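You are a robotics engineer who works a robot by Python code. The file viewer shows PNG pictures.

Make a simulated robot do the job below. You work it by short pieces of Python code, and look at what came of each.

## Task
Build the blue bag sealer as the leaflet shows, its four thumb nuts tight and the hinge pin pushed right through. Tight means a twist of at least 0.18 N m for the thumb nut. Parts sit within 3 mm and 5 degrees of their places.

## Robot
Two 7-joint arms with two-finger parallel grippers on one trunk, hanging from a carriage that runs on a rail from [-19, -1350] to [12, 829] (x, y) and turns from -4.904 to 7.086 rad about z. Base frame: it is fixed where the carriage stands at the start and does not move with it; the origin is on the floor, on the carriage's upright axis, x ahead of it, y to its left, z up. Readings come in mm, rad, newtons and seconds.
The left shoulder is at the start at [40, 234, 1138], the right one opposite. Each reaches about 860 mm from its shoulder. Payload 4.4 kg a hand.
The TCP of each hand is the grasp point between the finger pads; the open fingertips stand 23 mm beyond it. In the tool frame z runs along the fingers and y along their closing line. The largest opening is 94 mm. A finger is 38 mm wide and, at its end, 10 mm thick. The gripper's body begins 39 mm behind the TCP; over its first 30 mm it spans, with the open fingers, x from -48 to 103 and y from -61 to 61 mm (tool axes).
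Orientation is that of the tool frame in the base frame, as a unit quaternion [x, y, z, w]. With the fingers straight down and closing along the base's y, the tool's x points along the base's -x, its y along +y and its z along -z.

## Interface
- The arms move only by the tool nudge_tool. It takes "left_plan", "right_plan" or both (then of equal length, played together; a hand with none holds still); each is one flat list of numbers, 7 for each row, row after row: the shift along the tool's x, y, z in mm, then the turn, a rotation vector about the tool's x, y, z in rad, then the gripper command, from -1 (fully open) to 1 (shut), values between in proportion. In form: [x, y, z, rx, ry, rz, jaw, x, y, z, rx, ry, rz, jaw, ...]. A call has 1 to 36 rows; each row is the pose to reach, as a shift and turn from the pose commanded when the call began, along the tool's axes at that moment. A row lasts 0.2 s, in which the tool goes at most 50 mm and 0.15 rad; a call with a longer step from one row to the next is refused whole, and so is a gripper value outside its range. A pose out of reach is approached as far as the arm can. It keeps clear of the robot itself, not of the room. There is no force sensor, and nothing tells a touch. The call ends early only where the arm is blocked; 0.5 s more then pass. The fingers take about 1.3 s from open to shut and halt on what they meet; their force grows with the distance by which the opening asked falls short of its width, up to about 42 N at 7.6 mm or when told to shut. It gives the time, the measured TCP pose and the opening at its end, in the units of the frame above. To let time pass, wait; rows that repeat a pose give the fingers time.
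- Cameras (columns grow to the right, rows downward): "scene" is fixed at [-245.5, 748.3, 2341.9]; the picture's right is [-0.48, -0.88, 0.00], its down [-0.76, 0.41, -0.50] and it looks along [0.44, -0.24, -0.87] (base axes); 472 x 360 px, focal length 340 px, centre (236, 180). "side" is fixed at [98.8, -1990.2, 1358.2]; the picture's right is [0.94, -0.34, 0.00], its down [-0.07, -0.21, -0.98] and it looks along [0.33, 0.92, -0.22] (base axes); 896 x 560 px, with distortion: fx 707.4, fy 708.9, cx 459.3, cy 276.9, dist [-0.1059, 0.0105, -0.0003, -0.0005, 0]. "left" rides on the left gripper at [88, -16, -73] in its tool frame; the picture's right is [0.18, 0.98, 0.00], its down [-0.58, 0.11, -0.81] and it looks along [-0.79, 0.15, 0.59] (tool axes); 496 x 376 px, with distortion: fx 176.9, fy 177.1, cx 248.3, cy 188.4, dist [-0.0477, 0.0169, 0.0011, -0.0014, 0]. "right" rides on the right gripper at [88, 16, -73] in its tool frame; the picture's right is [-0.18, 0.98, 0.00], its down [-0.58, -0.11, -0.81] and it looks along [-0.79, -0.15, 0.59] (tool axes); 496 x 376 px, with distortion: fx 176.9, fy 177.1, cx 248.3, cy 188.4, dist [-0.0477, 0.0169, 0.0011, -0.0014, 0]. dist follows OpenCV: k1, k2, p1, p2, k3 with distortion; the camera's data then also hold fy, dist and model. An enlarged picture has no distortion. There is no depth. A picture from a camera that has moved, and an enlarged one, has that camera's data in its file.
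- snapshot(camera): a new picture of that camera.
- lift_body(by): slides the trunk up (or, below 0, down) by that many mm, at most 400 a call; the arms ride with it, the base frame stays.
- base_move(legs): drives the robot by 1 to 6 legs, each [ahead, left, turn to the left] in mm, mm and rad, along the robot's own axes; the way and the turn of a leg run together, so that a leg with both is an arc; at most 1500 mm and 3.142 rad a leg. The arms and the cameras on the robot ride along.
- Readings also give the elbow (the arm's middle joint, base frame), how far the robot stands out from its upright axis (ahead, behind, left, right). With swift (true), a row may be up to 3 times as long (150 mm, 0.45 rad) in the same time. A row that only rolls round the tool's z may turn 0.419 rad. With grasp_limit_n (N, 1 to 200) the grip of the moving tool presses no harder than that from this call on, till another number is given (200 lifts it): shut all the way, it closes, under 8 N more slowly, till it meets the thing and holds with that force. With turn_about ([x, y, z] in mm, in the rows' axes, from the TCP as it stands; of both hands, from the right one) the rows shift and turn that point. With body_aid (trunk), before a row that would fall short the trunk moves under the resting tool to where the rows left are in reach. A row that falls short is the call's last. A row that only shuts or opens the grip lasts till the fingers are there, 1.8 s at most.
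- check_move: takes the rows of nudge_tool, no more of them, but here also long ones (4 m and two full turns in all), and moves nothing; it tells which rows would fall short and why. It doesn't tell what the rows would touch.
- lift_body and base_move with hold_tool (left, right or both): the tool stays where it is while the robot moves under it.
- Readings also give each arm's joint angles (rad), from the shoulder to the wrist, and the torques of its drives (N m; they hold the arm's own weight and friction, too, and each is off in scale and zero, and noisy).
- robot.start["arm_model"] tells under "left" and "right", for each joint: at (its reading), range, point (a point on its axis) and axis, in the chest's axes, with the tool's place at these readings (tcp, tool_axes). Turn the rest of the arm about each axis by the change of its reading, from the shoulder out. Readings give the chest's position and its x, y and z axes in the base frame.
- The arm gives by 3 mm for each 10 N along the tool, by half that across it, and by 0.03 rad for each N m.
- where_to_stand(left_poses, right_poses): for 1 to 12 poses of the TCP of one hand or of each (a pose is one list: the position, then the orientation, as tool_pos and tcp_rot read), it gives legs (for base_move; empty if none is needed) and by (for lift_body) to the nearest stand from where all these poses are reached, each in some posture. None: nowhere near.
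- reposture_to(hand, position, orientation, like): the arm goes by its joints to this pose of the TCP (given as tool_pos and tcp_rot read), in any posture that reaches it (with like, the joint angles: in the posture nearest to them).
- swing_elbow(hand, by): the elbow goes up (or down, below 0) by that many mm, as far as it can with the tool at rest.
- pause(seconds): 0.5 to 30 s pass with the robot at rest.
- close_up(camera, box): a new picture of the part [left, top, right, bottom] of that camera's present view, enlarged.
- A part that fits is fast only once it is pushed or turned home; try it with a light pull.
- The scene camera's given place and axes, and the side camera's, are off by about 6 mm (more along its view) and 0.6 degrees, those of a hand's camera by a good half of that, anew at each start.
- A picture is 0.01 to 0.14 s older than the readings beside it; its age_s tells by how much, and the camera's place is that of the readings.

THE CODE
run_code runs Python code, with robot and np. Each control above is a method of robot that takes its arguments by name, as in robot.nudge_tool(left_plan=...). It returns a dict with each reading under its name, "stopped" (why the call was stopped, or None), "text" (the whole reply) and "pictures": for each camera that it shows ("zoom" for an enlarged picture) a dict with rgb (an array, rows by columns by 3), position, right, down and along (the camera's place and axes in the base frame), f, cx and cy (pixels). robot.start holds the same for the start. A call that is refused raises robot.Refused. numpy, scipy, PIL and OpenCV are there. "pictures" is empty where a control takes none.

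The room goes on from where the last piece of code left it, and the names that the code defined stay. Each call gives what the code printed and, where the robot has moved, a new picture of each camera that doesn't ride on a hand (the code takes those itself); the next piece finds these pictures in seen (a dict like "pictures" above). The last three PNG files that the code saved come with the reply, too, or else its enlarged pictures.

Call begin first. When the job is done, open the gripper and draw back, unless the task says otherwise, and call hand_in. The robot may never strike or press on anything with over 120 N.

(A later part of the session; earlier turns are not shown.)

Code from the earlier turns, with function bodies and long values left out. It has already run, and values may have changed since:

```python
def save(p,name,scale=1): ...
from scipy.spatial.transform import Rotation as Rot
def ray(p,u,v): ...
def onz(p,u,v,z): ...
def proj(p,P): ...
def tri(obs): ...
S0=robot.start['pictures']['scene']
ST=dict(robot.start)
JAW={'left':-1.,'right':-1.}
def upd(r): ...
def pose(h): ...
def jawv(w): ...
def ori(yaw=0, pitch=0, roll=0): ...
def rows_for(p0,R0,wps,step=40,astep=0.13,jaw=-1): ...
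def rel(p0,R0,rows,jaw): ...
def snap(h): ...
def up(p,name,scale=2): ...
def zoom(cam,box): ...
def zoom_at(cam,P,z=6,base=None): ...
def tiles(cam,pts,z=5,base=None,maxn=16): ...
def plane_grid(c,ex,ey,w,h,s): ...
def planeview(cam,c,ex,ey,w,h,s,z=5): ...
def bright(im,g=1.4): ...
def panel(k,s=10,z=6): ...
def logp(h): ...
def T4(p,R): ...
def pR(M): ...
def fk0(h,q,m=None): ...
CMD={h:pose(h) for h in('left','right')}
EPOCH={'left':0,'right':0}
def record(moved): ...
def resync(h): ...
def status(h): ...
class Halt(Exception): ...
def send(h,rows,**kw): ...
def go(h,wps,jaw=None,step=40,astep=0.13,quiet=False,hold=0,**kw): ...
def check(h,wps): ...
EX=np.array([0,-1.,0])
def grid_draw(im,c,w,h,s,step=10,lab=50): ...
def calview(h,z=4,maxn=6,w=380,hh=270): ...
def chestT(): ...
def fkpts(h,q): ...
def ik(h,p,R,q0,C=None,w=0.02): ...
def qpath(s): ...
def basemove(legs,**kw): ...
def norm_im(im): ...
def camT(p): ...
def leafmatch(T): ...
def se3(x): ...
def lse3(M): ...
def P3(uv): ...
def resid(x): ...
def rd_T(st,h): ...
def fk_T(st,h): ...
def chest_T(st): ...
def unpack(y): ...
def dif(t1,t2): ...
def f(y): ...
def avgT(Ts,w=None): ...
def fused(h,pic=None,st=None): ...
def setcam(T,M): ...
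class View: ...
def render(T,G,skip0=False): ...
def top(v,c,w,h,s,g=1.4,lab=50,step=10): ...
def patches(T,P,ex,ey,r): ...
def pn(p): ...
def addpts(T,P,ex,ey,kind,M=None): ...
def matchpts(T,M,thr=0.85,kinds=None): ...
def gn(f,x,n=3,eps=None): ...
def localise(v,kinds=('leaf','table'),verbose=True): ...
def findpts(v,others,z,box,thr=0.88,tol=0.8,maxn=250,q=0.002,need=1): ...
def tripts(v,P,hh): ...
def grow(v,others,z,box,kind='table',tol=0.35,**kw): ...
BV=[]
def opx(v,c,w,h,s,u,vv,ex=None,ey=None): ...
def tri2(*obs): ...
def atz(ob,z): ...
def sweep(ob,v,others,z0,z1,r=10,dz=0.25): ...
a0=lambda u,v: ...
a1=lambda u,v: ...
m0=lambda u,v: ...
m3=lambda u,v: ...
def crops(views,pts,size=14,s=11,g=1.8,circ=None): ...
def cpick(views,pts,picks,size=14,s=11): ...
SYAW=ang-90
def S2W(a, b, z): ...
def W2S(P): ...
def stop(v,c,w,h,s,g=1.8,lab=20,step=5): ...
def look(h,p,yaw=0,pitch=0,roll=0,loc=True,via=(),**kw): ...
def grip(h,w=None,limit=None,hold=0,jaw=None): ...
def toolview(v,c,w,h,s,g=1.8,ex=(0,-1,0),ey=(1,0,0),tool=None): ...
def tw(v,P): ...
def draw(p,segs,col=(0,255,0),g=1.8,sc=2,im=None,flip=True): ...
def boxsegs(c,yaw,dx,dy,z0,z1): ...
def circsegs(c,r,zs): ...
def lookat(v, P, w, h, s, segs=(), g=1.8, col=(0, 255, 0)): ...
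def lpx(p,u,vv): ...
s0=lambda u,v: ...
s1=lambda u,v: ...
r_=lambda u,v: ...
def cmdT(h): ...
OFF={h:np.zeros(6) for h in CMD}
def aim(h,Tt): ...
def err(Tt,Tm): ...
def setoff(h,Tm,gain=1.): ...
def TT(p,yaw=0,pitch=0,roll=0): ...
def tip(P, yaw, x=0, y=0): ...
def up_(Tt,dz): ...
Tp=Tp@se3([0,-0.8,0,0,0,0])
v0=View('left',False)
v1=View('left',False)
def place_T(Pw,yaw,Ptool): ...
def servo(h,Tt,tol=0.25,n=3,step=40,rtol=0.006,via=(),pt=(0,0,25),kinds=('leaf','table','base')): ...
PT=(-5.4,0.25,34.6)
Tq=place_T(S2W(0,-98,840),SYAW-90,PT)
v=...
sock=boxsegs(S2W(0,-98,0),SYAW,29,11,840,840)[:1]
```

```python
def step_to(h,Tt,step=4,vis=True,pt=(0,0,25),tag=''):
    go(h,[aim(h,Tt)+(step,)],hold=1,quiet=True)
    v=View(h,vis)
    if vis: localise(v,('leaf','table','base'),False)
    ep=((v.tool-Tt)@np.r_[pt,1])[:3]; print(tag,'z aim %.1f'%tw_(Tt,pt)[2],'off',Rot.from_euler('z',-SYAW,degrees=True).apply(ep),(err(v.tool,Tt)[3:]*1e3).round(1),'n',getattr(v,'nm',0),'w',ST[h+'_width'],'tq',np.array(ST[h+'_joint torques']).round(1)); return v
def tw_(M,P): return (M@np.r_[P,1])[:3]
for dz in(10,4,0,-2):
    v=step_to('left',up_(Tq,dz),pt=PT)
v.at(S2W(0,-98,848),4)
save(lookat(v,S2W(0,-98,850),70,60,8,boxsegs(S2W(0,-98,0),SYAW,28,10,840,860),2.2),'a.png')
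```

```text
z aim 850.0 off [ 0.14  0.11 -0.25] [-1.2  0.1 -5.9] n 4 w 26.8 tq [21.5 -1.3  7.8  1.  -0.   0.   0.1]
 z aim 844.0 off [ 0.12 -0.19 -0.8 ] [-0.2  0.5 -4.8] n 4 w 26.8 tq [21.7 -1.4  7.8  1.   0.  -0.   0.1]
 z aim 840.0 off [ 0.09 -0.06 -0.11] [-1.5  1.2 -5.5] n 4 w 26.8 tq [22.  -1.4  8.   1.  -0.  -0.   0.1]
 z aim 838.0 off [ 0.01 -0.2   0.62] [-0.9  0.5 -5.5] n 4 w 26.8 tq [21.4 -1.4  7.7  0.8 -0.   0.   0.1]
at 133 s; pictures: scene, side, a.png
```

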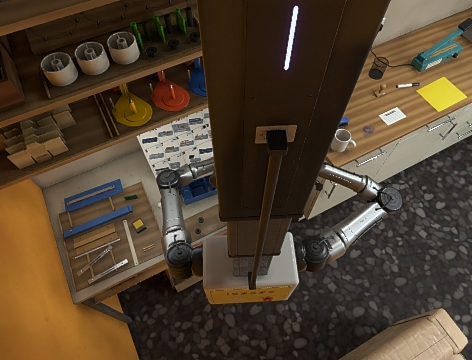

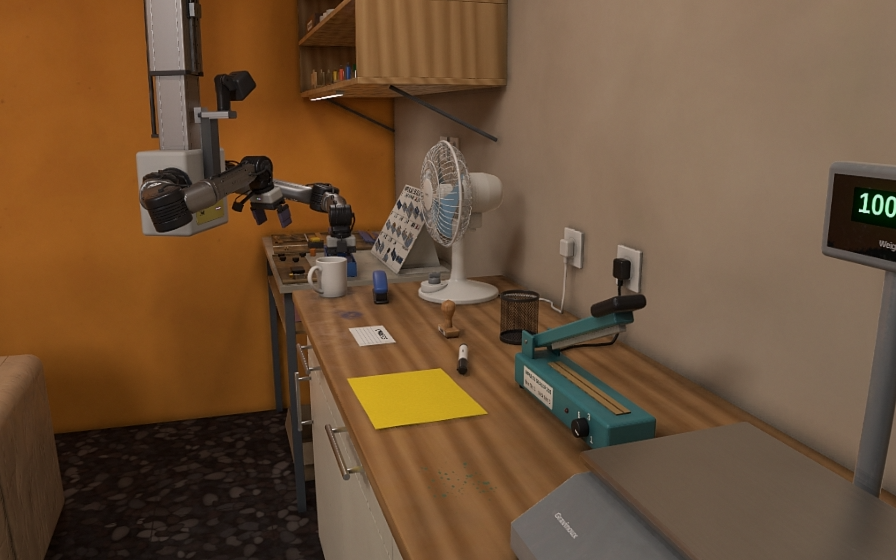

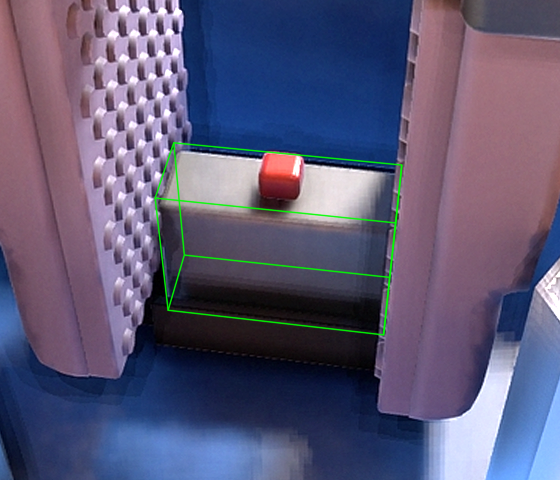

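```python
for dz in(-3.5,-5):
    v=step_to('left',up_(Tq,dz),pt=PT)
v.at(S2W(0,-98,848),4)
save(np.hstack([toolview(v,(0,0,13),60,60,9),toolview(v1,(0,0,13),60,60,9)]),'a.png')
```

```text
z aim 836.5 off [ 0.17 -0.23  1.22] [-0.8  1.  -5.3] n 4 w 26.8 tq [20.5 -1.3  7.4  0.4  0.   0.   0.1]
 z aim 835.0 off [ 0.16 -0.26  2.68] [-1.2  1.9 -5.7] n 4 w 26.8 tq [19.7 -0.8  6.6  0.2 -0.2  0.1  0.1]
at 134 s; pictures: scene, side, a.png
```

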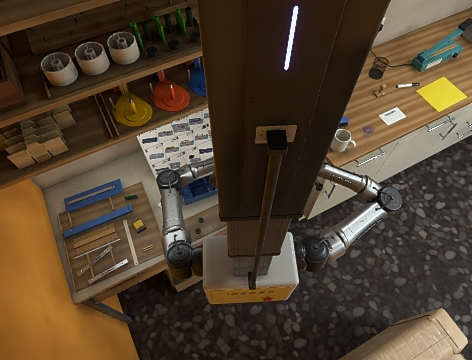

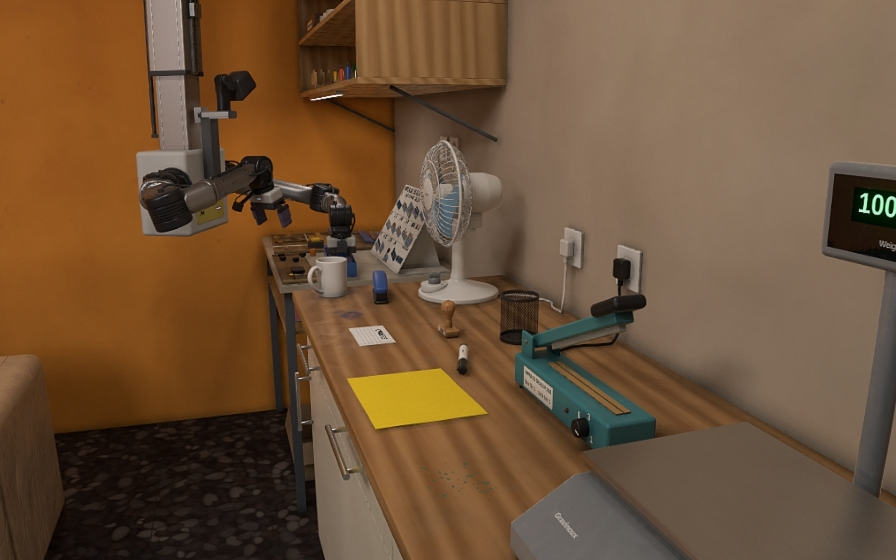

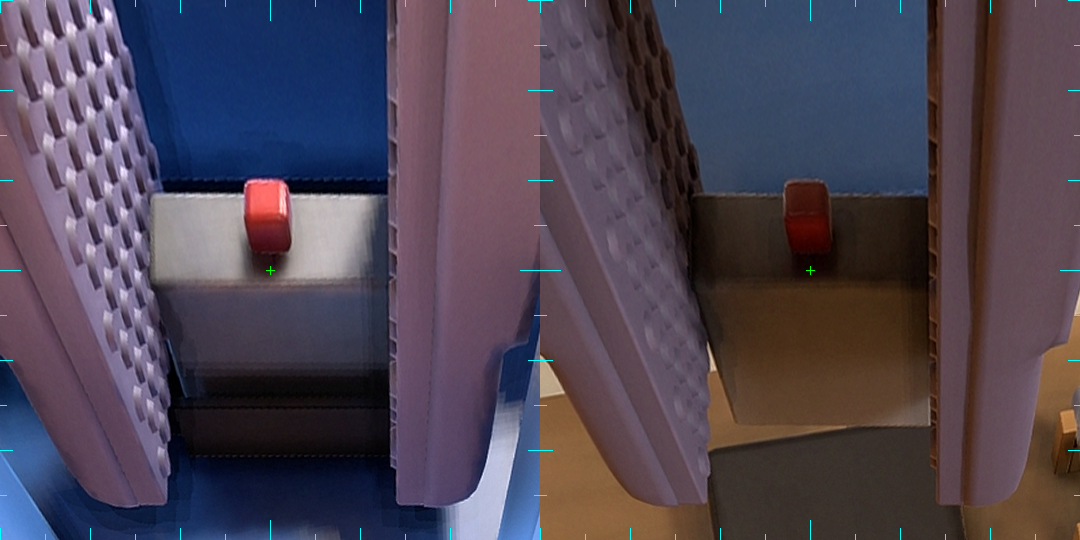

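```python
for dz in(-1,1,-4):
    v=step_to('left',up_(Tq,dz),pt=PT)
save(np.zeros((8,8,3),np.uint8),'a.png')
```

```text
z aim 839.0 off [ 0.2  -0.35  0.4 ] [-0.8 -0.1 -5.4] n 4 w 26.8 tq [22.  -0.6  8.   1.1  0.1 -0.1  0.1]
 z aim 841.0 off [ 0.26 -0.29 -0.1 ] [-0.2  1.1 -5.2] n 4 w 26.8 tq [22.2 -0.5  7.8  1.3  0.1 -0.1  0.2]
 z aim 836.0 off [ 0.38 -0.32  1.64] [-1.1  1.3 -5.1] n 4 w 26.8 tq [20.4 -0.7  7.1  0.5 -0.1  0.1  0.1]
at 136 s; pictures: scene, side, a.png
```

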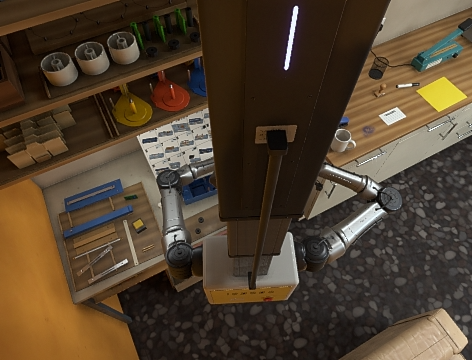

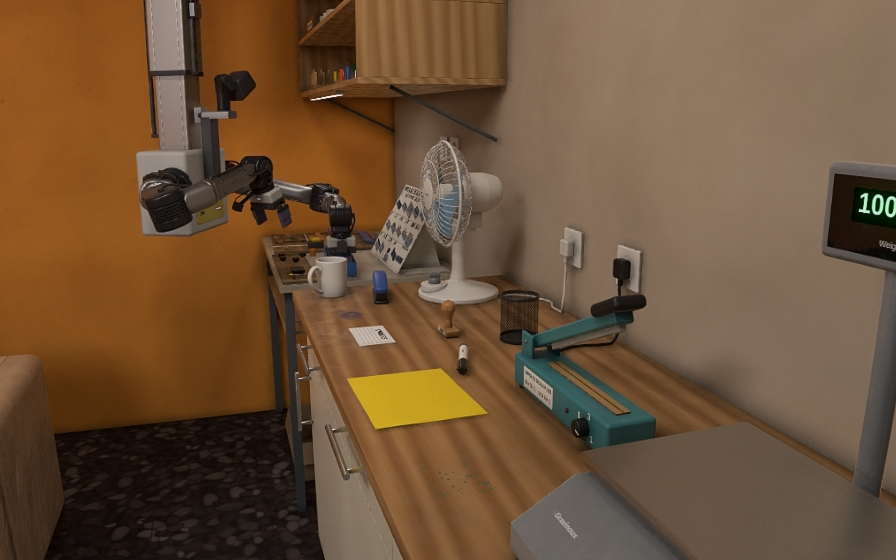

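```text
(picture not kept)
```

```python
go('left',[aim('left',up_(Tq,-2.5))],quiet=True); grip('left',35)
go('left',[aim('left',up_(Tq,30))+(10,),aim('left',up_(Tq,130))],quiet=True); grip('left',94)
v=View('left'); localise(v); v.at(S2W(0,-98,848),5)
ima=lookat(v,S2W(0,-98,850),70,60,8,boxsegs(S2W(0,-98,0),SYAW,28,10,838,858),2.2)
PVW=[]
for p in [(540,740,1000,0,-15),(540,820,990,30,-10),(560,800,1000,-50,-5)]:
    v=look('left',p[:3],*p[3:],via=[((500,560,1040),ori(-30))] if not PVW else [])
    for P in [(640,845,850),(485,855,860),(560,690,840),(540,730,840),(455,715,840),(545,665,845)]: v.at(P,5)
    PVW.append(v)
c=(560,770,850)
save(ima,'a.png'); save(top(PVW[0],c,280,260,4,1.6,20),'b.png'); save(top(PVW[2],c,280,260,4,1.6,20),'c.png')
```

```text
left width 35.0
left width 93.9
loc left n 18 / 18 leaf 11 corr [-0.1  0.4 -0.3 -1.3  0.2  0.7] sd [0.16 0.12 0.14] med 0.04
left t=144 [541.1 736.9 999.1] d [ 1.1 -3.1 -0.9] ypr [  0.31 -14.82  -0.31] w 93.9 q [ 1.39  1.3  -1.31  1.98  1.8  -1.77  1.17] elb [ 415 1017 1126] -277.0
loc left n 17 / 17 leaf 8 corr [-0.8 -0.6 -0.6  0.7 -0.   0.4] sd [0.12 0.1  0.17] med 0.07
left t=146 [540.7 819.2 989.7] d [ 0.7 -0.8 -0.3] ypr [ 30.12 -10.02  -0.15] w 93.9 q [ 1.33  1.54 -1.31  2.02  1.75 -1.62  1.46] elb [ 344 1074 1139] -277.0
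loc left n 3 / 3 leaf 2 corr [ 0.4 -0.5 -0.5  1.3  0.5  0.5] sd [0.27 0.24 0.24] med 0.02
left t=148 [ 558.7  797.9 1000.6] d [-1.3 -2.1  0.6] ypr [-49.95  -4.71   0.08] w 93.9 q [ 1.32  1.44 -1.24  2.03  1.59 -1.74  0.17] elb [ 374 1052 1133] -277.0
loc left n 10 / 10 leaf 0 corr [ 0.2  0.3 -0.2 -0.6 -0.9 -0.7] sd [0.13 0.13 0.19] med 0.05
at 148 s; pictures: scene, side, a.png, b.png, c.png
```

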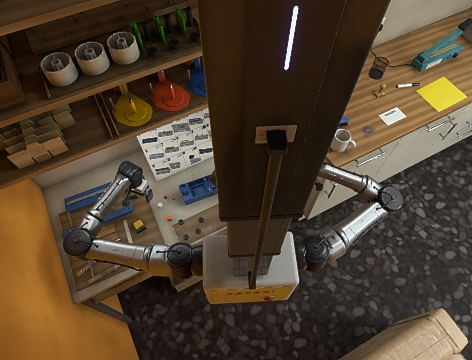

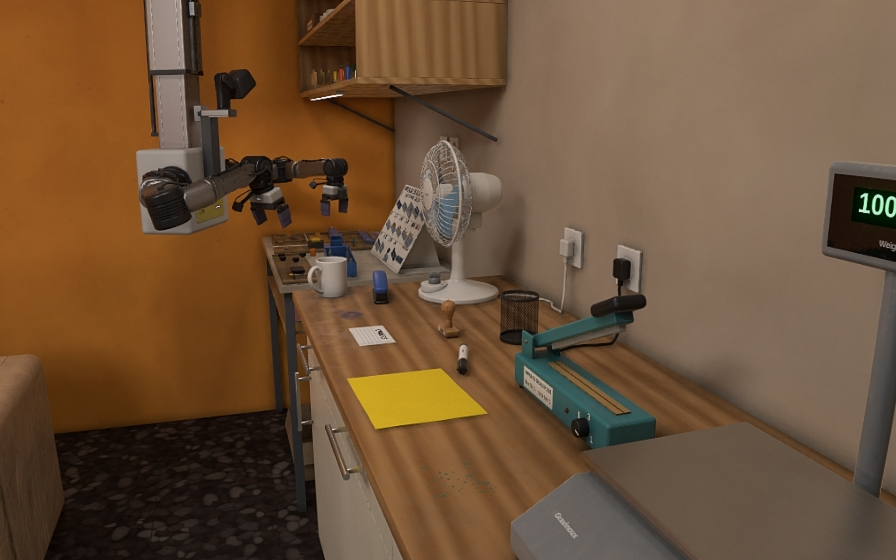

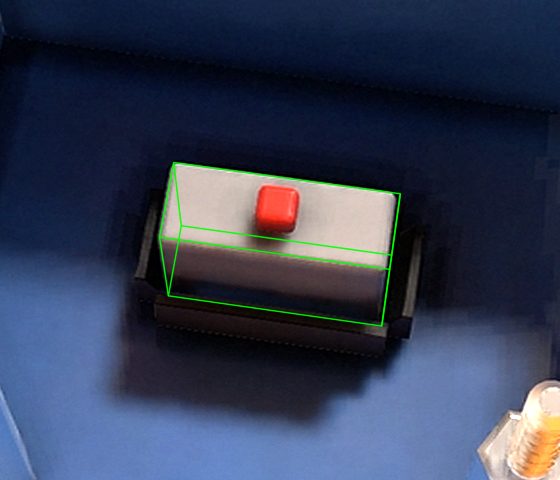

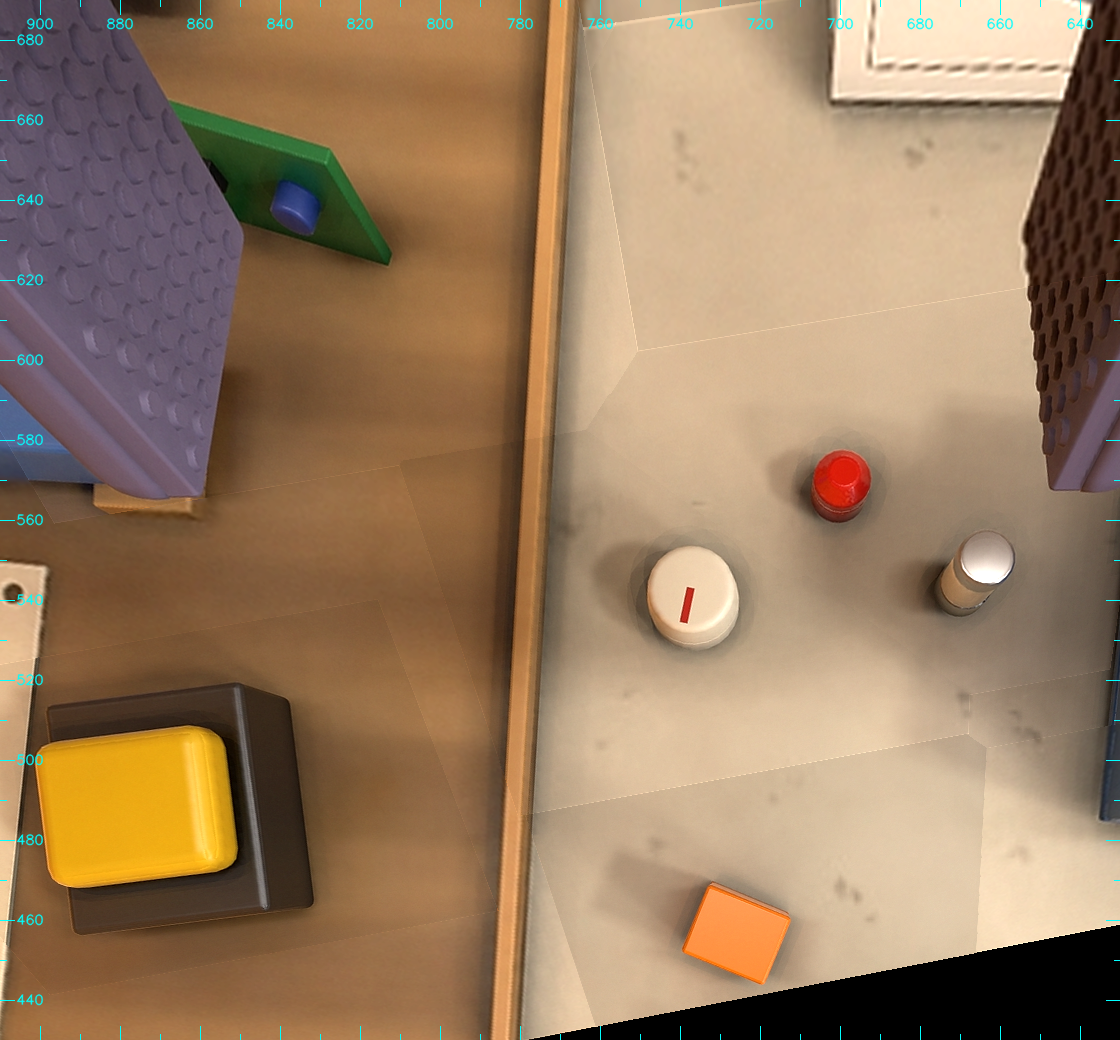

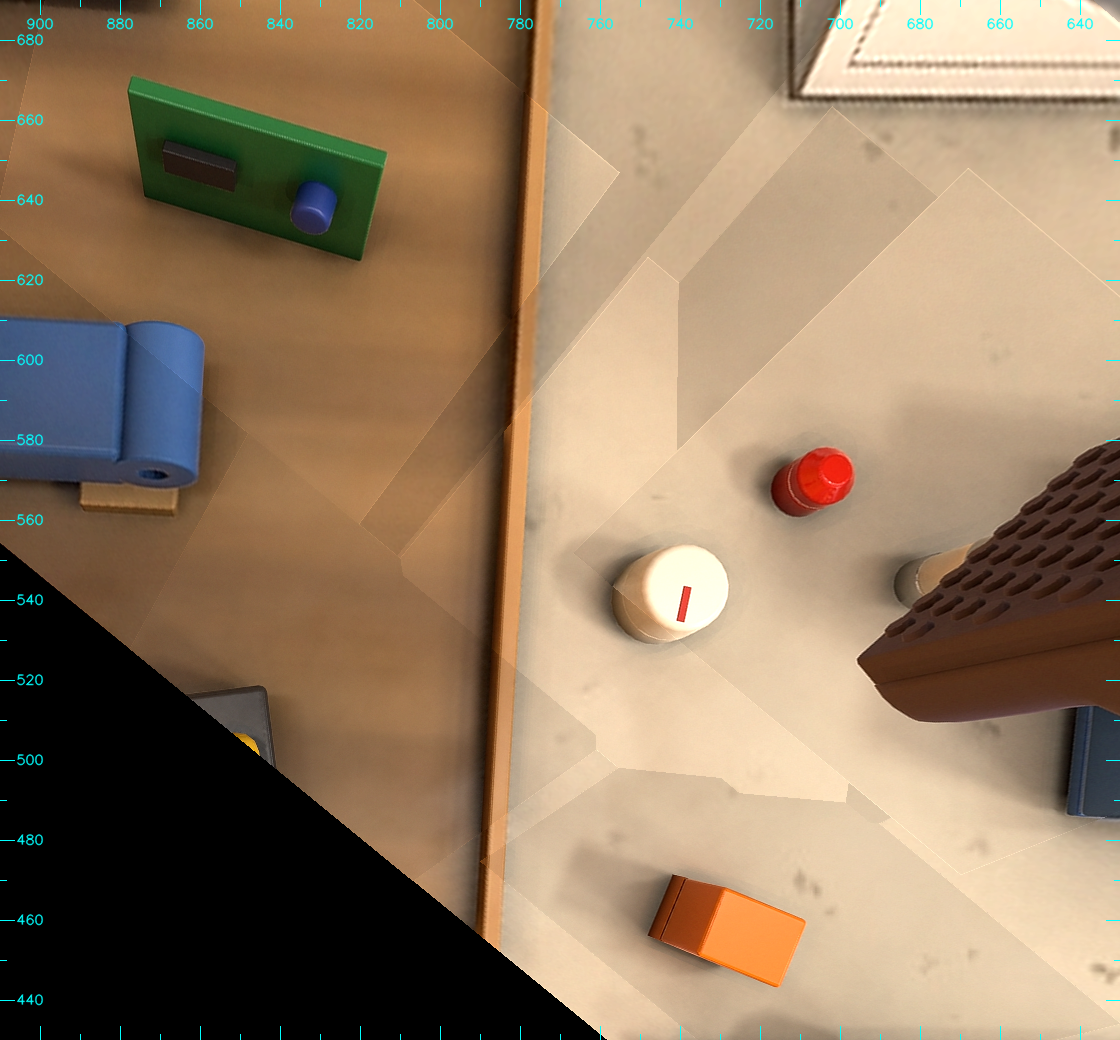

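```python
c=(560,770,850); p0=lambda u,v:opx(PVW[0],c,280,260,4,u,v); p2=lambda u,v:opx(PVW[2],c,280,260,4,u,v)
for n,o in dict(bt_back=(p0(329,149),p2(386,153)),bt_front=(p0(324,163),p2(383,167)),bb=(p0(387,265),p2(360,260)),cap=(p0(297,217),p2(311,217)),tr=(p0(238,684),p2(264,687)),knob=(p0(686,605),p2(684,604)),lamp=(p0(843,470),p2(835,466)),rel1=(p0(711,884),p2(724,889)),rel2=(p0(789,916),p2(805,921)),rel3=(p0(762,983),p2(777,987)),rel4=(p0(683,949),p2(699,955))).items(): print(n,*tri2(*o))
print('board far',atz(p2(133,76),868),atz(p2(128,91),868),atz(p2(144,196),836))
print('wall',[onz(S0,u,v,0).round() for u,v in[(118,295),(138,358)]])
save(np.hstack([lookat(PVW[1],(640,845,852),90,70,7),lookat(PVW[2],(640,845,852),90,70,7)]),'a.png')
c2=(487,860,856); save(np.hstack([top(v,c2,90,90,6,2,20,5) for v in PVW[:2]]),'b.png')
```

```text
bt_back [635.37 817.41 873.89] [0.13 0.13]
bt_front [631.7  818.2  874.65] [0.16 0.16]
bb [632.21 818.25 836.68] [0.24 0.24]
cap [631.68 832.79 856.4 ] [0.15 0.15]
tr [517.03 844.36 861.61] [0.1 0.1]
knob [539.09 738.55 849.03] [0.09 0.09]
lamp [574.46 698.8  846.06] [0.35 0.35]
rel1 [468.83 732.09 855.91] [0.35 0.35]
rel2 [461.16 713.11 857.09] [0.29 0.29]
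rel3 [444.95 719.63 856.62] [0.17 0.17]
rel4 [453.06 738.84 857.22] [0.39 0.39]
board far [657.26 874.71 868.  ] [653.81 875.86 868.  ] [649.85 875.42 836.  ]
wall [array([ 543., 1212.,    0.]), array([ 128., 1226.,    0.])]
at 148 s; pictures: a.png, b.png
```

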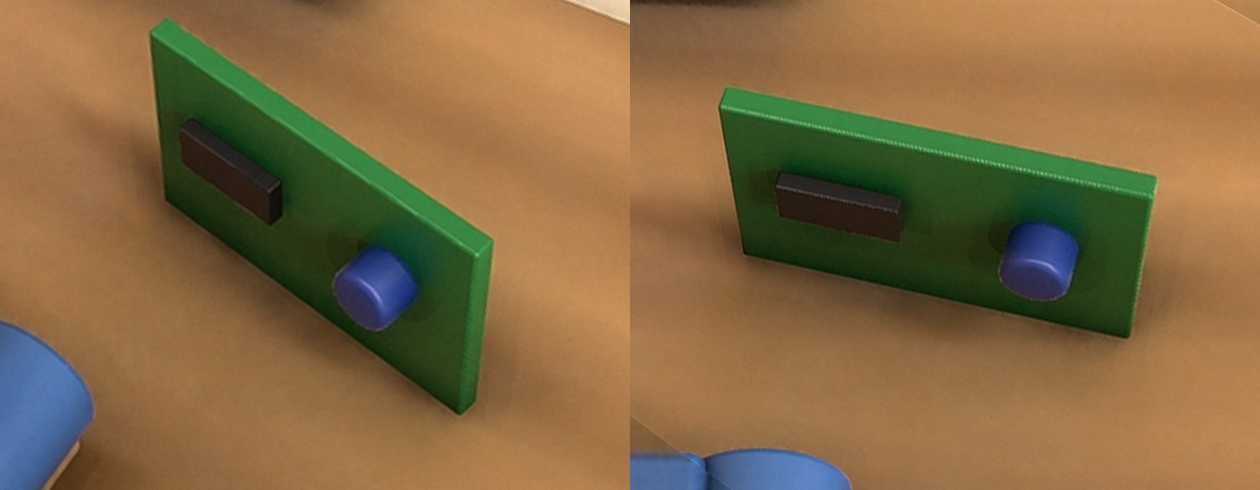

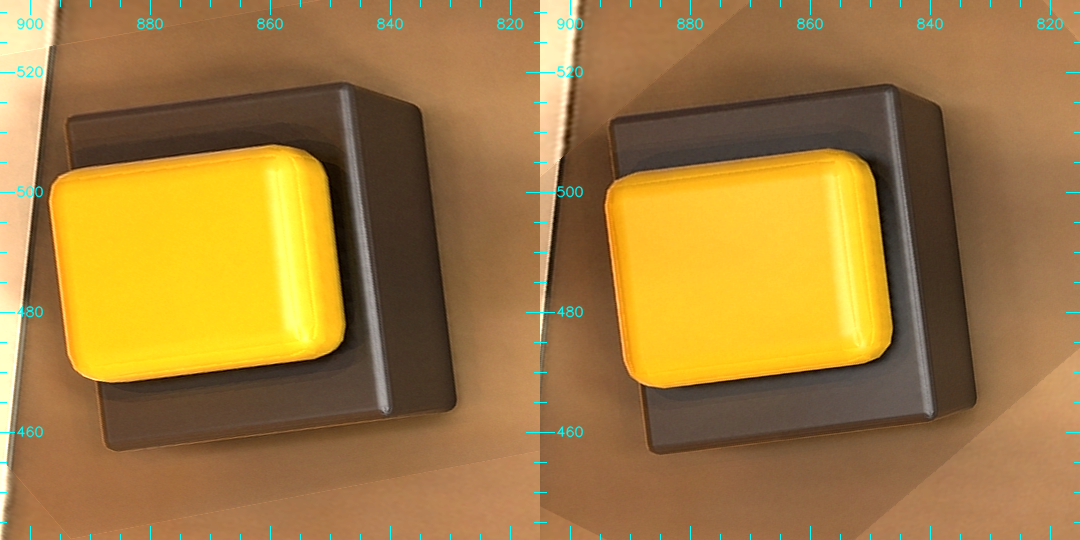

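```python
grip('left',22)
Bc=np.array([642.7,846.2,864]); Tp=tip(Bc,72.5)
check('left',[((600,820,1000),ori(10)),aim('left',up_(Tp,60)),aim('left',Tp),aim('left',up_(Tp,120)),((520,600,1020),ori(-10)),aim('left',tip(S2W(-18,10,866),-96))])
v=servo('left',up_(Tp,22),via=[((600,820,1000),ori(10)),aim('left',up_(Tp,70))],step=15,tol=0.6,n=2); v.at(Bc+[0,0,5],4)
save(np.hstack([toolview(v,(0,0,v.tool[2,3]-874),80,80,7),lookat(v,Bc,80,80,7,boxsegs(Bc,-17.5,4,60,836,874))]),'a.png')
```

```text
left width 23.5
every row is in reach
servo left n 0 err [ 0.03 -0.17 -0.12] [ 2.3 -1.8  2.4] w 21.9
at 156 s; pictures: scene, side, a.png
```

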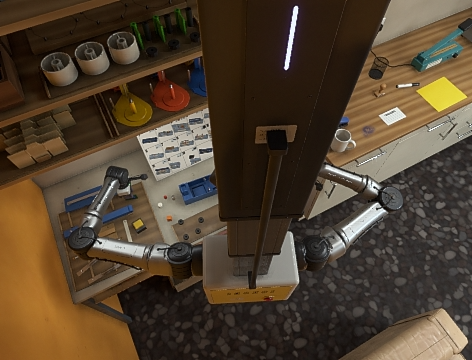

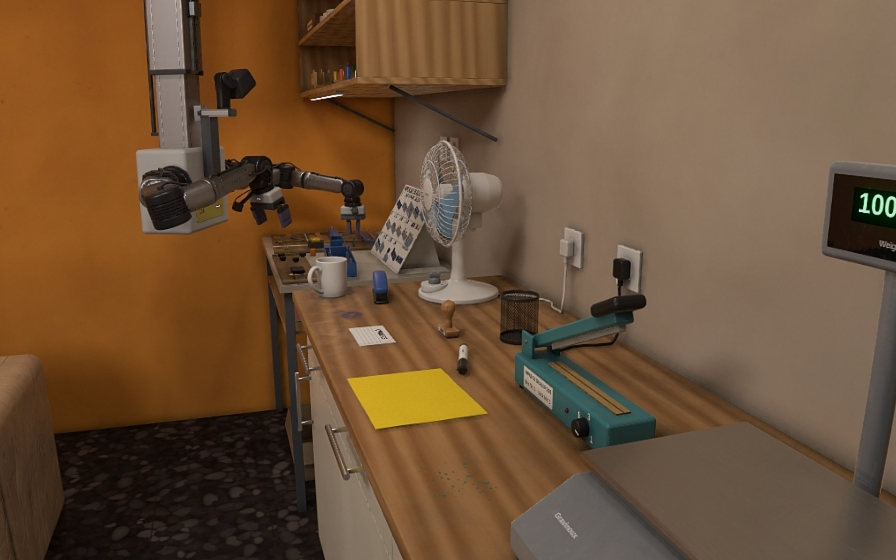

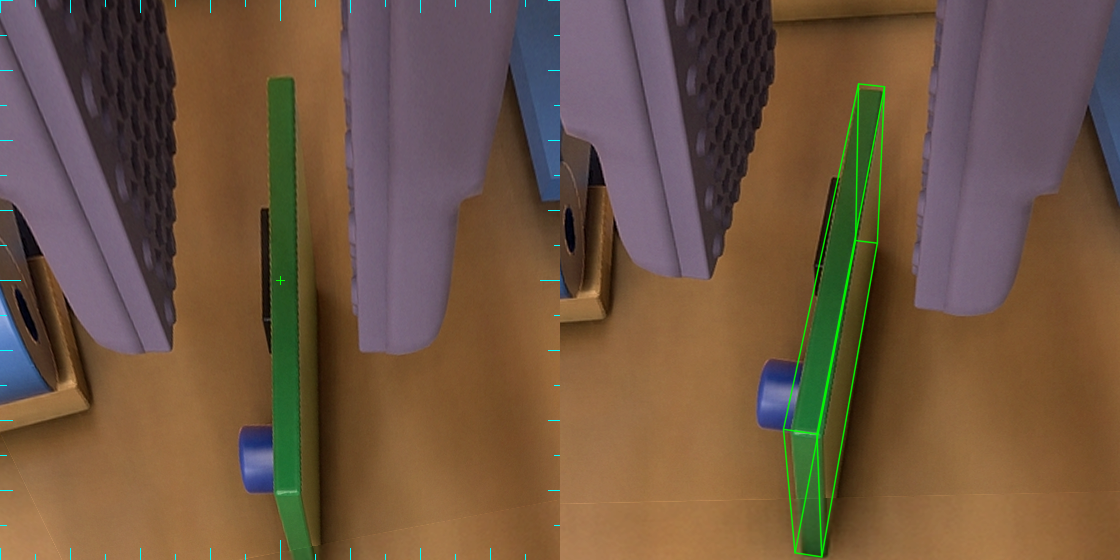

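```python
Tp=Tp@se3([0.6,-0.9,0,0,0,-0.017])
go('left',[aim('left',up_(Tp,15))+(8,),aim('left',Tp)+(8,)],hold=1,quiet=True); grip('left',9); grip('left',None,limit=25,hold=1)
v0=View('left',False); v0.at(Bc,3); print(v0.tool[:3,3])
go('left',[aim('left',up_(Tp,20))+(10,),aim('left',up_(Tp,130))],hold=1)
v1=View('left',False); v1.at(tw(v1,(0,0,23)),3)
zt=v0.tool[2,3]-874
save(np.hstack([toolview(v,(10,0,zt),60,90,7) for v in(v0,v1)]),'a.png')
```

```text
left width 10.7
left width 2.9
[643.68 844.89 885.91]
left t=161 [ 644.4  845.7 1017.8] d [ 0.87 -1.66  1.67] ypr [73.42 -0.25  0.05] w 2.9 q [ 1.28  1.39 -1.14  1.71  1.54 -1.72  2.03] elb [ 385 1042 1130] -282.0
at 161 s; pictures: scene, side, a.png
```

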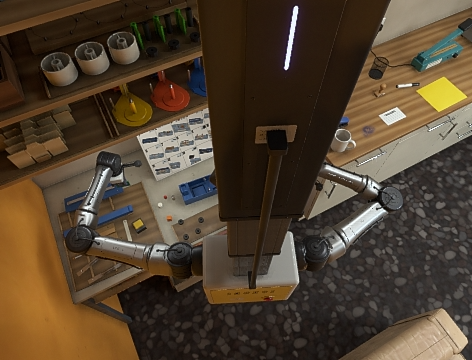

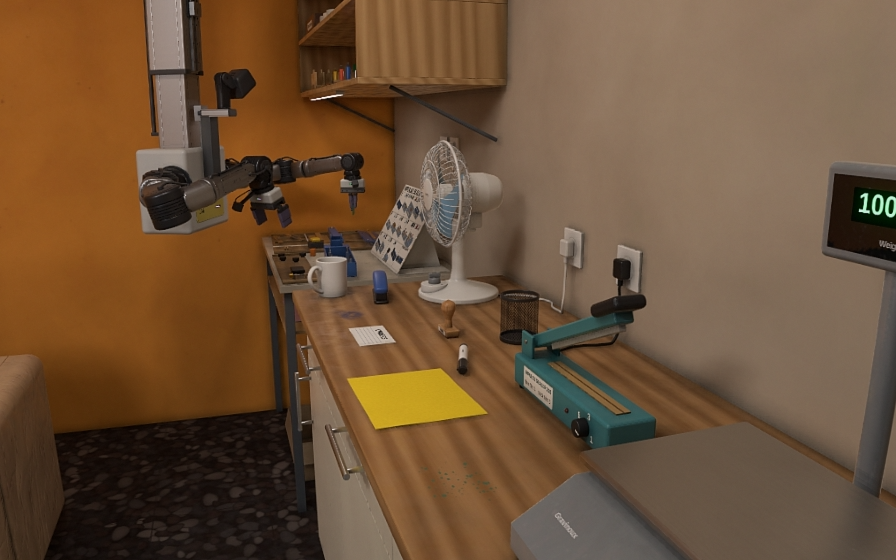

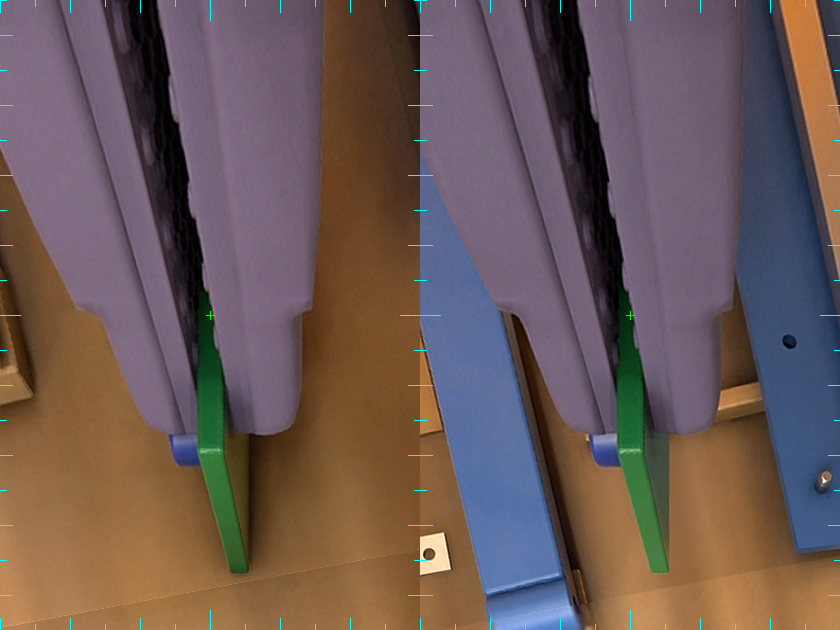

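```python
PT=(-0.8,0.2,49.9); Tq=place_T(S2W(-18,10,838),SYAW-90,PT)
v=servo('left',up_(Tq,16),via=[((560,680,1040),ori(0)),(S2W(-18,10,1040),ori(-90)),aim('left',up_(Tq,60))+(25,)],step=10,pt=PT,tol=0.5,n=2); v.at(S2W(-18,25,848),3)
sock=boxsegs(S2W(-18,10,0),SYAW,4.5,61,838,838)[:1]
save(np.hstack([lookat(v,S2W(-18,20,850),80,80,8,sock+boxsegs(tw(v,PT),SYAW,3.5,60,tw(v,PT)[2],tw(v,PT)[2]+38),2.2),np.vstack([stop(u,(-18,10,846.5),80,40,8,2.5,10) for u in BV[:2]])]),'a.png')
```

```text
servo left n 4 err [-0.1  -0.41 -0.4 ] [ 2.2 -2.3 -1.7] w 2.9
at 167 s; pictures: scene, side, a.png
```

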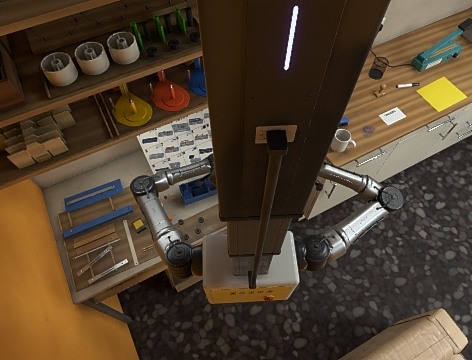

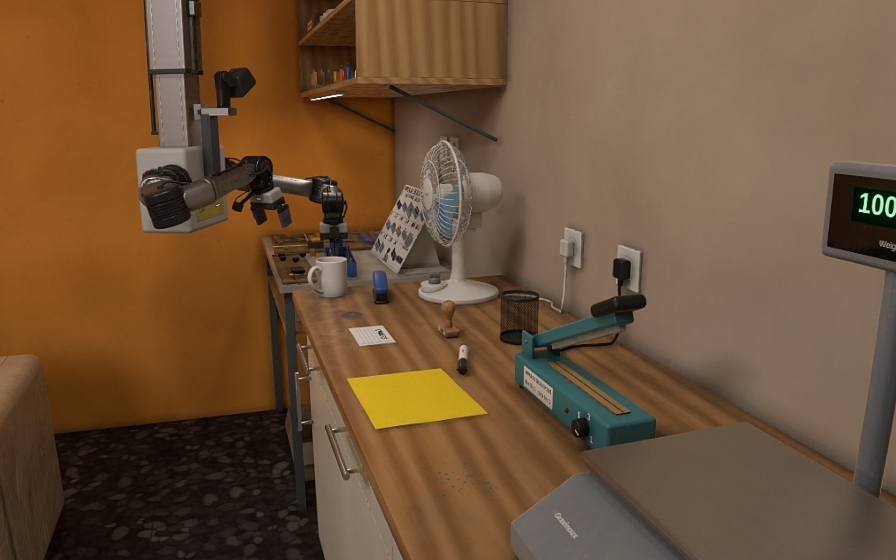

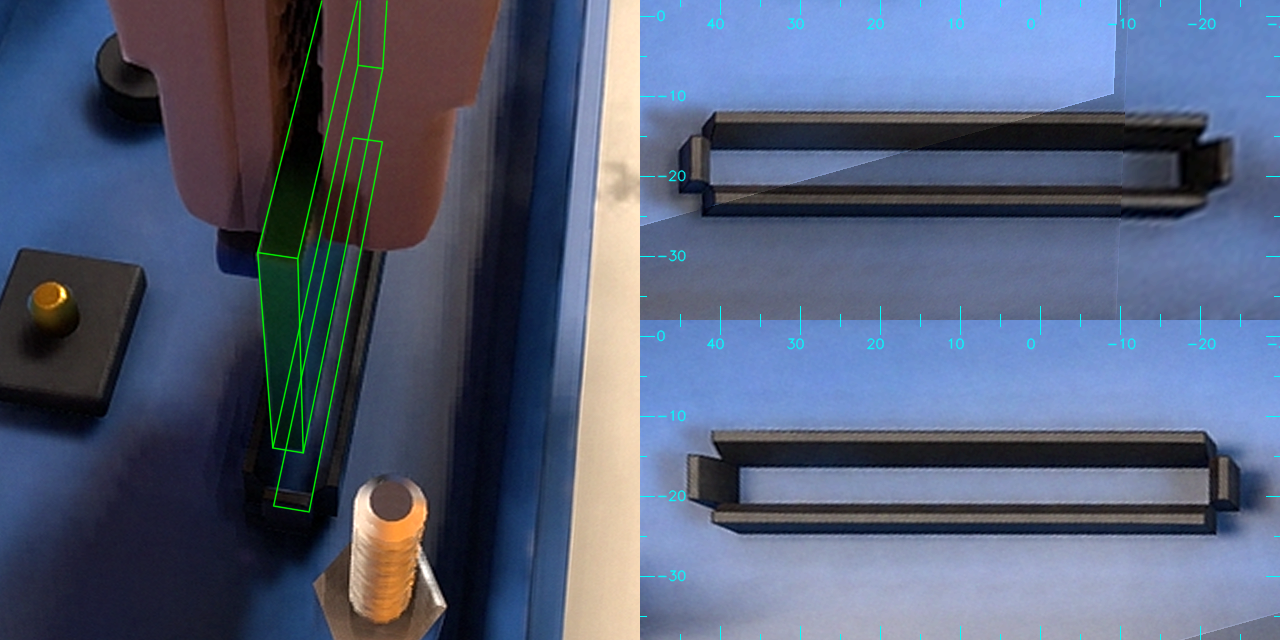

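```python
for dz in(7,2,-1,-3):
    v=step_to('left',up_(Tq,dz),pt=PT)
v.at(S2W(-18,25,848),3)
ima=lookat(v,S2W(-18,20,850),80,80,7,boxsegs(S2W(-18,10,0),SYAW,3.5,60,838,876),2.2)
ok=abs(tw(v,PT)[2]-838)<1
if ok:
    go('left',[aim('left',up_(Tq,-0.5))],quiet=True); grip('left',12)
    go('left',[aim('left',up_(Tq,25))+(10,),aim('left',up_(Tq,120))],quiet=True); grip('left',94)
    v=View('left'); localise(v); v.at(S2W(-18,10,855),4)
    ima=np.hstack([ima,lookat(v,S2W(-18,10,855),80,80,7,boxsegs(S2W(-18,10,0),SYAW,3.5,60,838,876),2.2)])
save(ima,'a.png')
```

```text
z aim 845.0 off [0.43 0.11 0.18] [-0.8  1.4  2.4] n 4 w 2.9 tq [19.7  0.   8.   1.  -0.  -0.   0.1]
 z aim 840.0 off [ 0.17 -0.   -0.07] [-0.5  1.8  2.6] n 4 w 2.9 tq [19.7  0.4  7.9  1.1 -0.   0.   0.1]
 z aim 837.0 off [0.17 0.15 1.62] [2.3 2.4 2.7] n 4 w 2.9 tq [18.8 -0.   6.8  0.5 -0.   0.   0.1]
 z aim 835.0 off [0.24 0.19 3.55] [3.7 2.5 2.5] n 4 w 2.9 tq [16.6  0.6  6.1  0.2 -0.2  0.3  0. ]
left width 12.1
left width 94.2
loc left n 36 / 36 leaf 29 corr [-0.4 -0.5  0.  -1.5 -0.6  0.1] sd [0.14 0.09 0.13] med 0.08
at 174 s; pictures: scene, side, a.png
```

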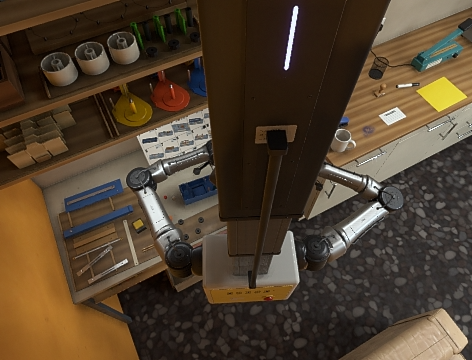

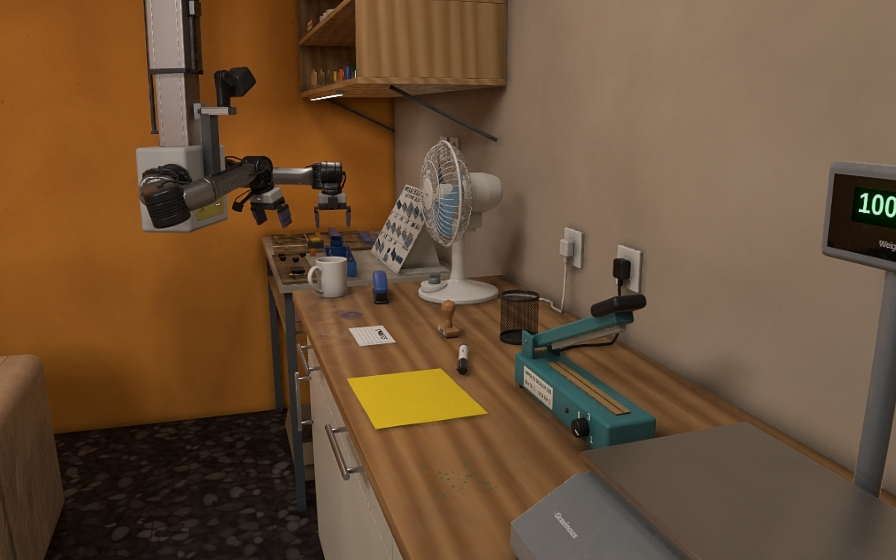

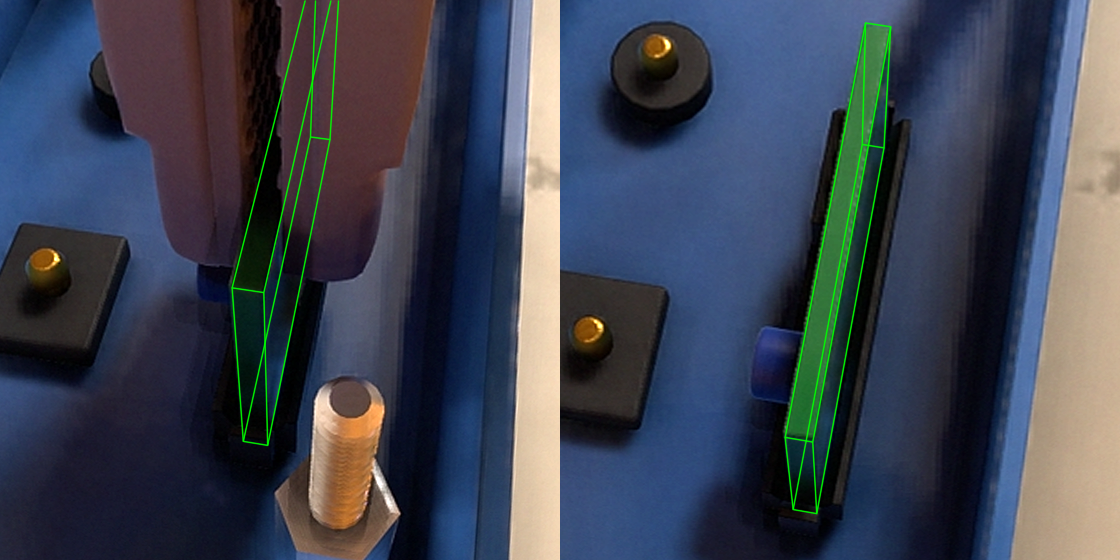

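```python
HV=[]
for p in [(430,620,965,-6,25),(535,615,1010,-6,-20),(470,510,985,45,15)]:
    v=look('left',p[:3],*p[3:],via=[((450,560,1030),ori(-6,0))] if not HV else [])
    v.more([S2W(a,b,z) for a in(-25,25) for b in(155,195) for z in(885,940)],5,4); HV.append(v)
def sview(v,c,ax,w,h,s,g=2,lab=10,step=5):
    # vertical section in sealer axes. ax 'a': plane a=const seen from -a (b to the left); 'b': plane b=const seen from -b (a to the right)
    R=Rot.from_euler('z',SYAW,degrees=True); ex=R.apply(EX) if ax=='a' else R.apply([1,0,0.])
    im=bright(render(v.T,plane_grid(S2W(*c),ex,[0,0,-1.],w,h,s)),g)
    if ax=='a': return grid_draw(im,(c[2],c[1]),w,h,s,step,lab)
    return grid_draw(im,(c[2],-c[0]),w,h,s,step,lab)
save(np.hstack([sview(HV[0],(-21,172,912),'a',70,80,8),stop(HV[1],(0,172,925),70,80,8,2,10),lookat(HV[2],S2W(0,172,910),70,80,8)]),'a.png')
```

```text
time_s: 178.3
left_tool_pos: [436.6, 603.8, 980.3]
left_tcp_rot: [0.049, 0.985, -0.008, 0.167]
left_width: 94.2
left_joint angles: [1.443, 0.981, -1.477, 2.512, 1.196, -1.716, 1.84]
left_joint torques: [12.99, 0.36, 5.9, -0.43, -0.16, -0.05, 0.08]
left_elbow: [481.8, 919.8, 1116.7]
left hand out of reach, approached as far as the arm can: row 17 (row 17: joint 4 at its end (1 is at the shoulder); short by 23.0 mm and 0.105 rad)
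right_tool_pos: [268.8, 197.2, 1060.5]
right_tcp_rot: [-0.338, 0.925, 0.06, 0.162]
right_width: 93.8
right_joint angles: [1.449, 1.093, -1.194, 2.325, 1.682, -1.456, 0.091]
right_joint torques: [14.62, 3.49, 5.83, -3.16, 0.33, 0.33, -0.23]
right_elbow: [-13.7, -38.5, 1131.8]
left joints allow a turn about the tool's z of: [4.887, -1.222]
trunk travel left (down, up): [-287.0, 483.0]
robot x, y, heading: [5.3, 562.4, -0.451]
stands out: [457.0, 94.0, 597.0, 625.0]
chest position: [8.1, 561.1, 1146.2]
chest axes: [[0.9019, -0.4319, 0.0001], [0.4319, 0.9019, 0.0], [-0.0001, 0.0, 1.0]]
Traceback (most recent call last):
  File "code53", line 4, in <module>
    v=look('left',p[:3],*p[3:],via=[((450,560,1030),ori(-6,0))] if not HV else [])
  File "code37", line 3, in look
    go(h,list(via)+[(p,ori(yaw,pitch,roll))],hold=2,**kw); v=View(h)
    ~~^^^^^^^^^^^^^^^^^^^^^^^^^^^^^^^^^^^^^^^^^^^^^^^^^^^
  File "code11", line 34, in go
    r=send(h,part,**kw)
  File "code11", line 27, in send
    print(r['text']); resync(h); record(h); raise Halt(r.get('stopped'))
                                            ^^^^^^^^^^^^^^^^^^^^^^^^^^^^
Halt: None
at 178 s; pictures: scene, side
```

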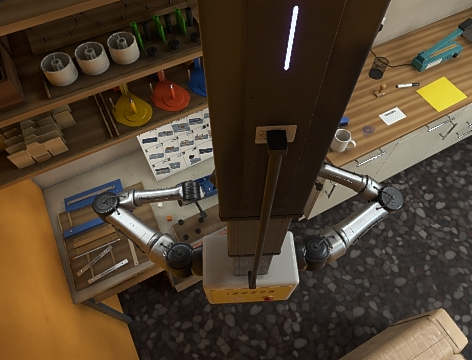

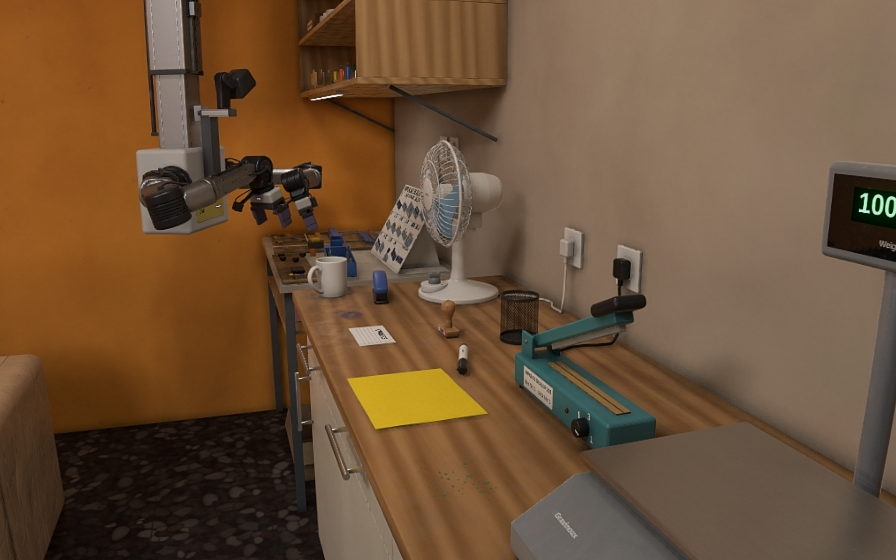

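```python
def resync(h): CMD[h]=pR(fused(h)); EPOCH[h]+=1; OFF[h][:]=0
resync('left')
def go(h,wps,jaw=None,step=40,astep=0.13,quiet=False,hold=0,**kw):
    if jaw is not None: JAW[h]=jaw
    rows=rows_for(*CMD[h],wps,step,astep)
    if len(rows)>3 and np.linalg.norm(rows[-1][0]-CMD[h][0])+100*(CMD[h][1].inv()*rows[-1][1]).magnitude()>40:
        k=int(np.ceil(len(rows)/30)); sub=rows[k-1::k]+[rows[-1]]
        p0,R0=CMD[h]; r=robot.check_move(**{h+'_plan':rel(p0,R0,sub,JAW[h])})
        if 'every row is in reach' not in r['text']: print(r['text'],[ (i+1,s[0].round()) for i,s in enumerate(sub)][::4]); raise Halt('not moved')
    rows+=[rows[-1]]*hold
    while rows:
        part,rows=rows[:36],rows[36:]
        r=send(h,part,**kw)
    if not quiet: status(h)
    return r
HV=[]
for p in [None,(535,615,1010,-6,-20),(470,510,985,45,15)]:
    v=localise(View('left')) if p is None else look('left',p[:3],*p[3:])
    v.more([S2W(a,b,z) for a in(-25,25) for b in(155,195) for z in(885,940)],5,4); HV.append(v)
def sview(v,c,ax,w,h,s,g=2,lab=10,step=5):
    R=Rot.from_euler('z',SYAW,degrees=True); ex=R.apply(EX) if ax=='a' else R.apply([1,0,0.])
    im=bright(render(v.T,plane_grid(S2W(*c),ex,[0,0,-1.],w,h,s)),g)
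    if ax=='a': return grid_draw(im,(c[2],c[1]),w,h,s,step,lab)
    return grid_draw(im,(c[2],-c[0]),w,h,s,step,lab)
save(np.hstack([sview(HV[0],(-21,172,912),'a',70,80,8),stop(HV[1],(0,172,925),70,80,8,2,10),lookat(HV[2],S2W(0,172,910),70,80,8)]),'a.png')
```

```text
loc left n 25 / 28 leaf 18 corr [-0.5 -0.1 -0.4  0.9 -0.7 -1.3] sd [0.05 0.06 0.1 ] med 0.08
left t=180 [ 535.4  615.1 1010.9] d [0.4 0.1 0.9] ypr [ -6.22 -20.06  -0.29] w 94.2 q [ 1.49  0.97 -1.41  1.86  1.89 -1.78  1.28] elb [ 484  917 1129] -287.0
loc left n 21 / 22 leaf 0 corr [-0.4  0.  -0.3 -0.3 -1.3 -0.1] sd [0.11 0.06 0.09] med 0.06
left t=182 [469.3 509.9 984.2] d [-0.7 -0.1 -0.8] ypr [44.75 14.87 -0.41] w 94.2 q [ 1.58  0.64 -1.6   2.11  1.44 -1.78  2.68] elb [ 516  799 1147] -280.0
loc left n 41 / 42 leaf 28 corr [-0.2 -0.4 -0.2 -1.5 -1.  -1.4] sd [0.05 0.09 0.06] med 0.07
at 183 s; pictures: scene, side, a.png
```

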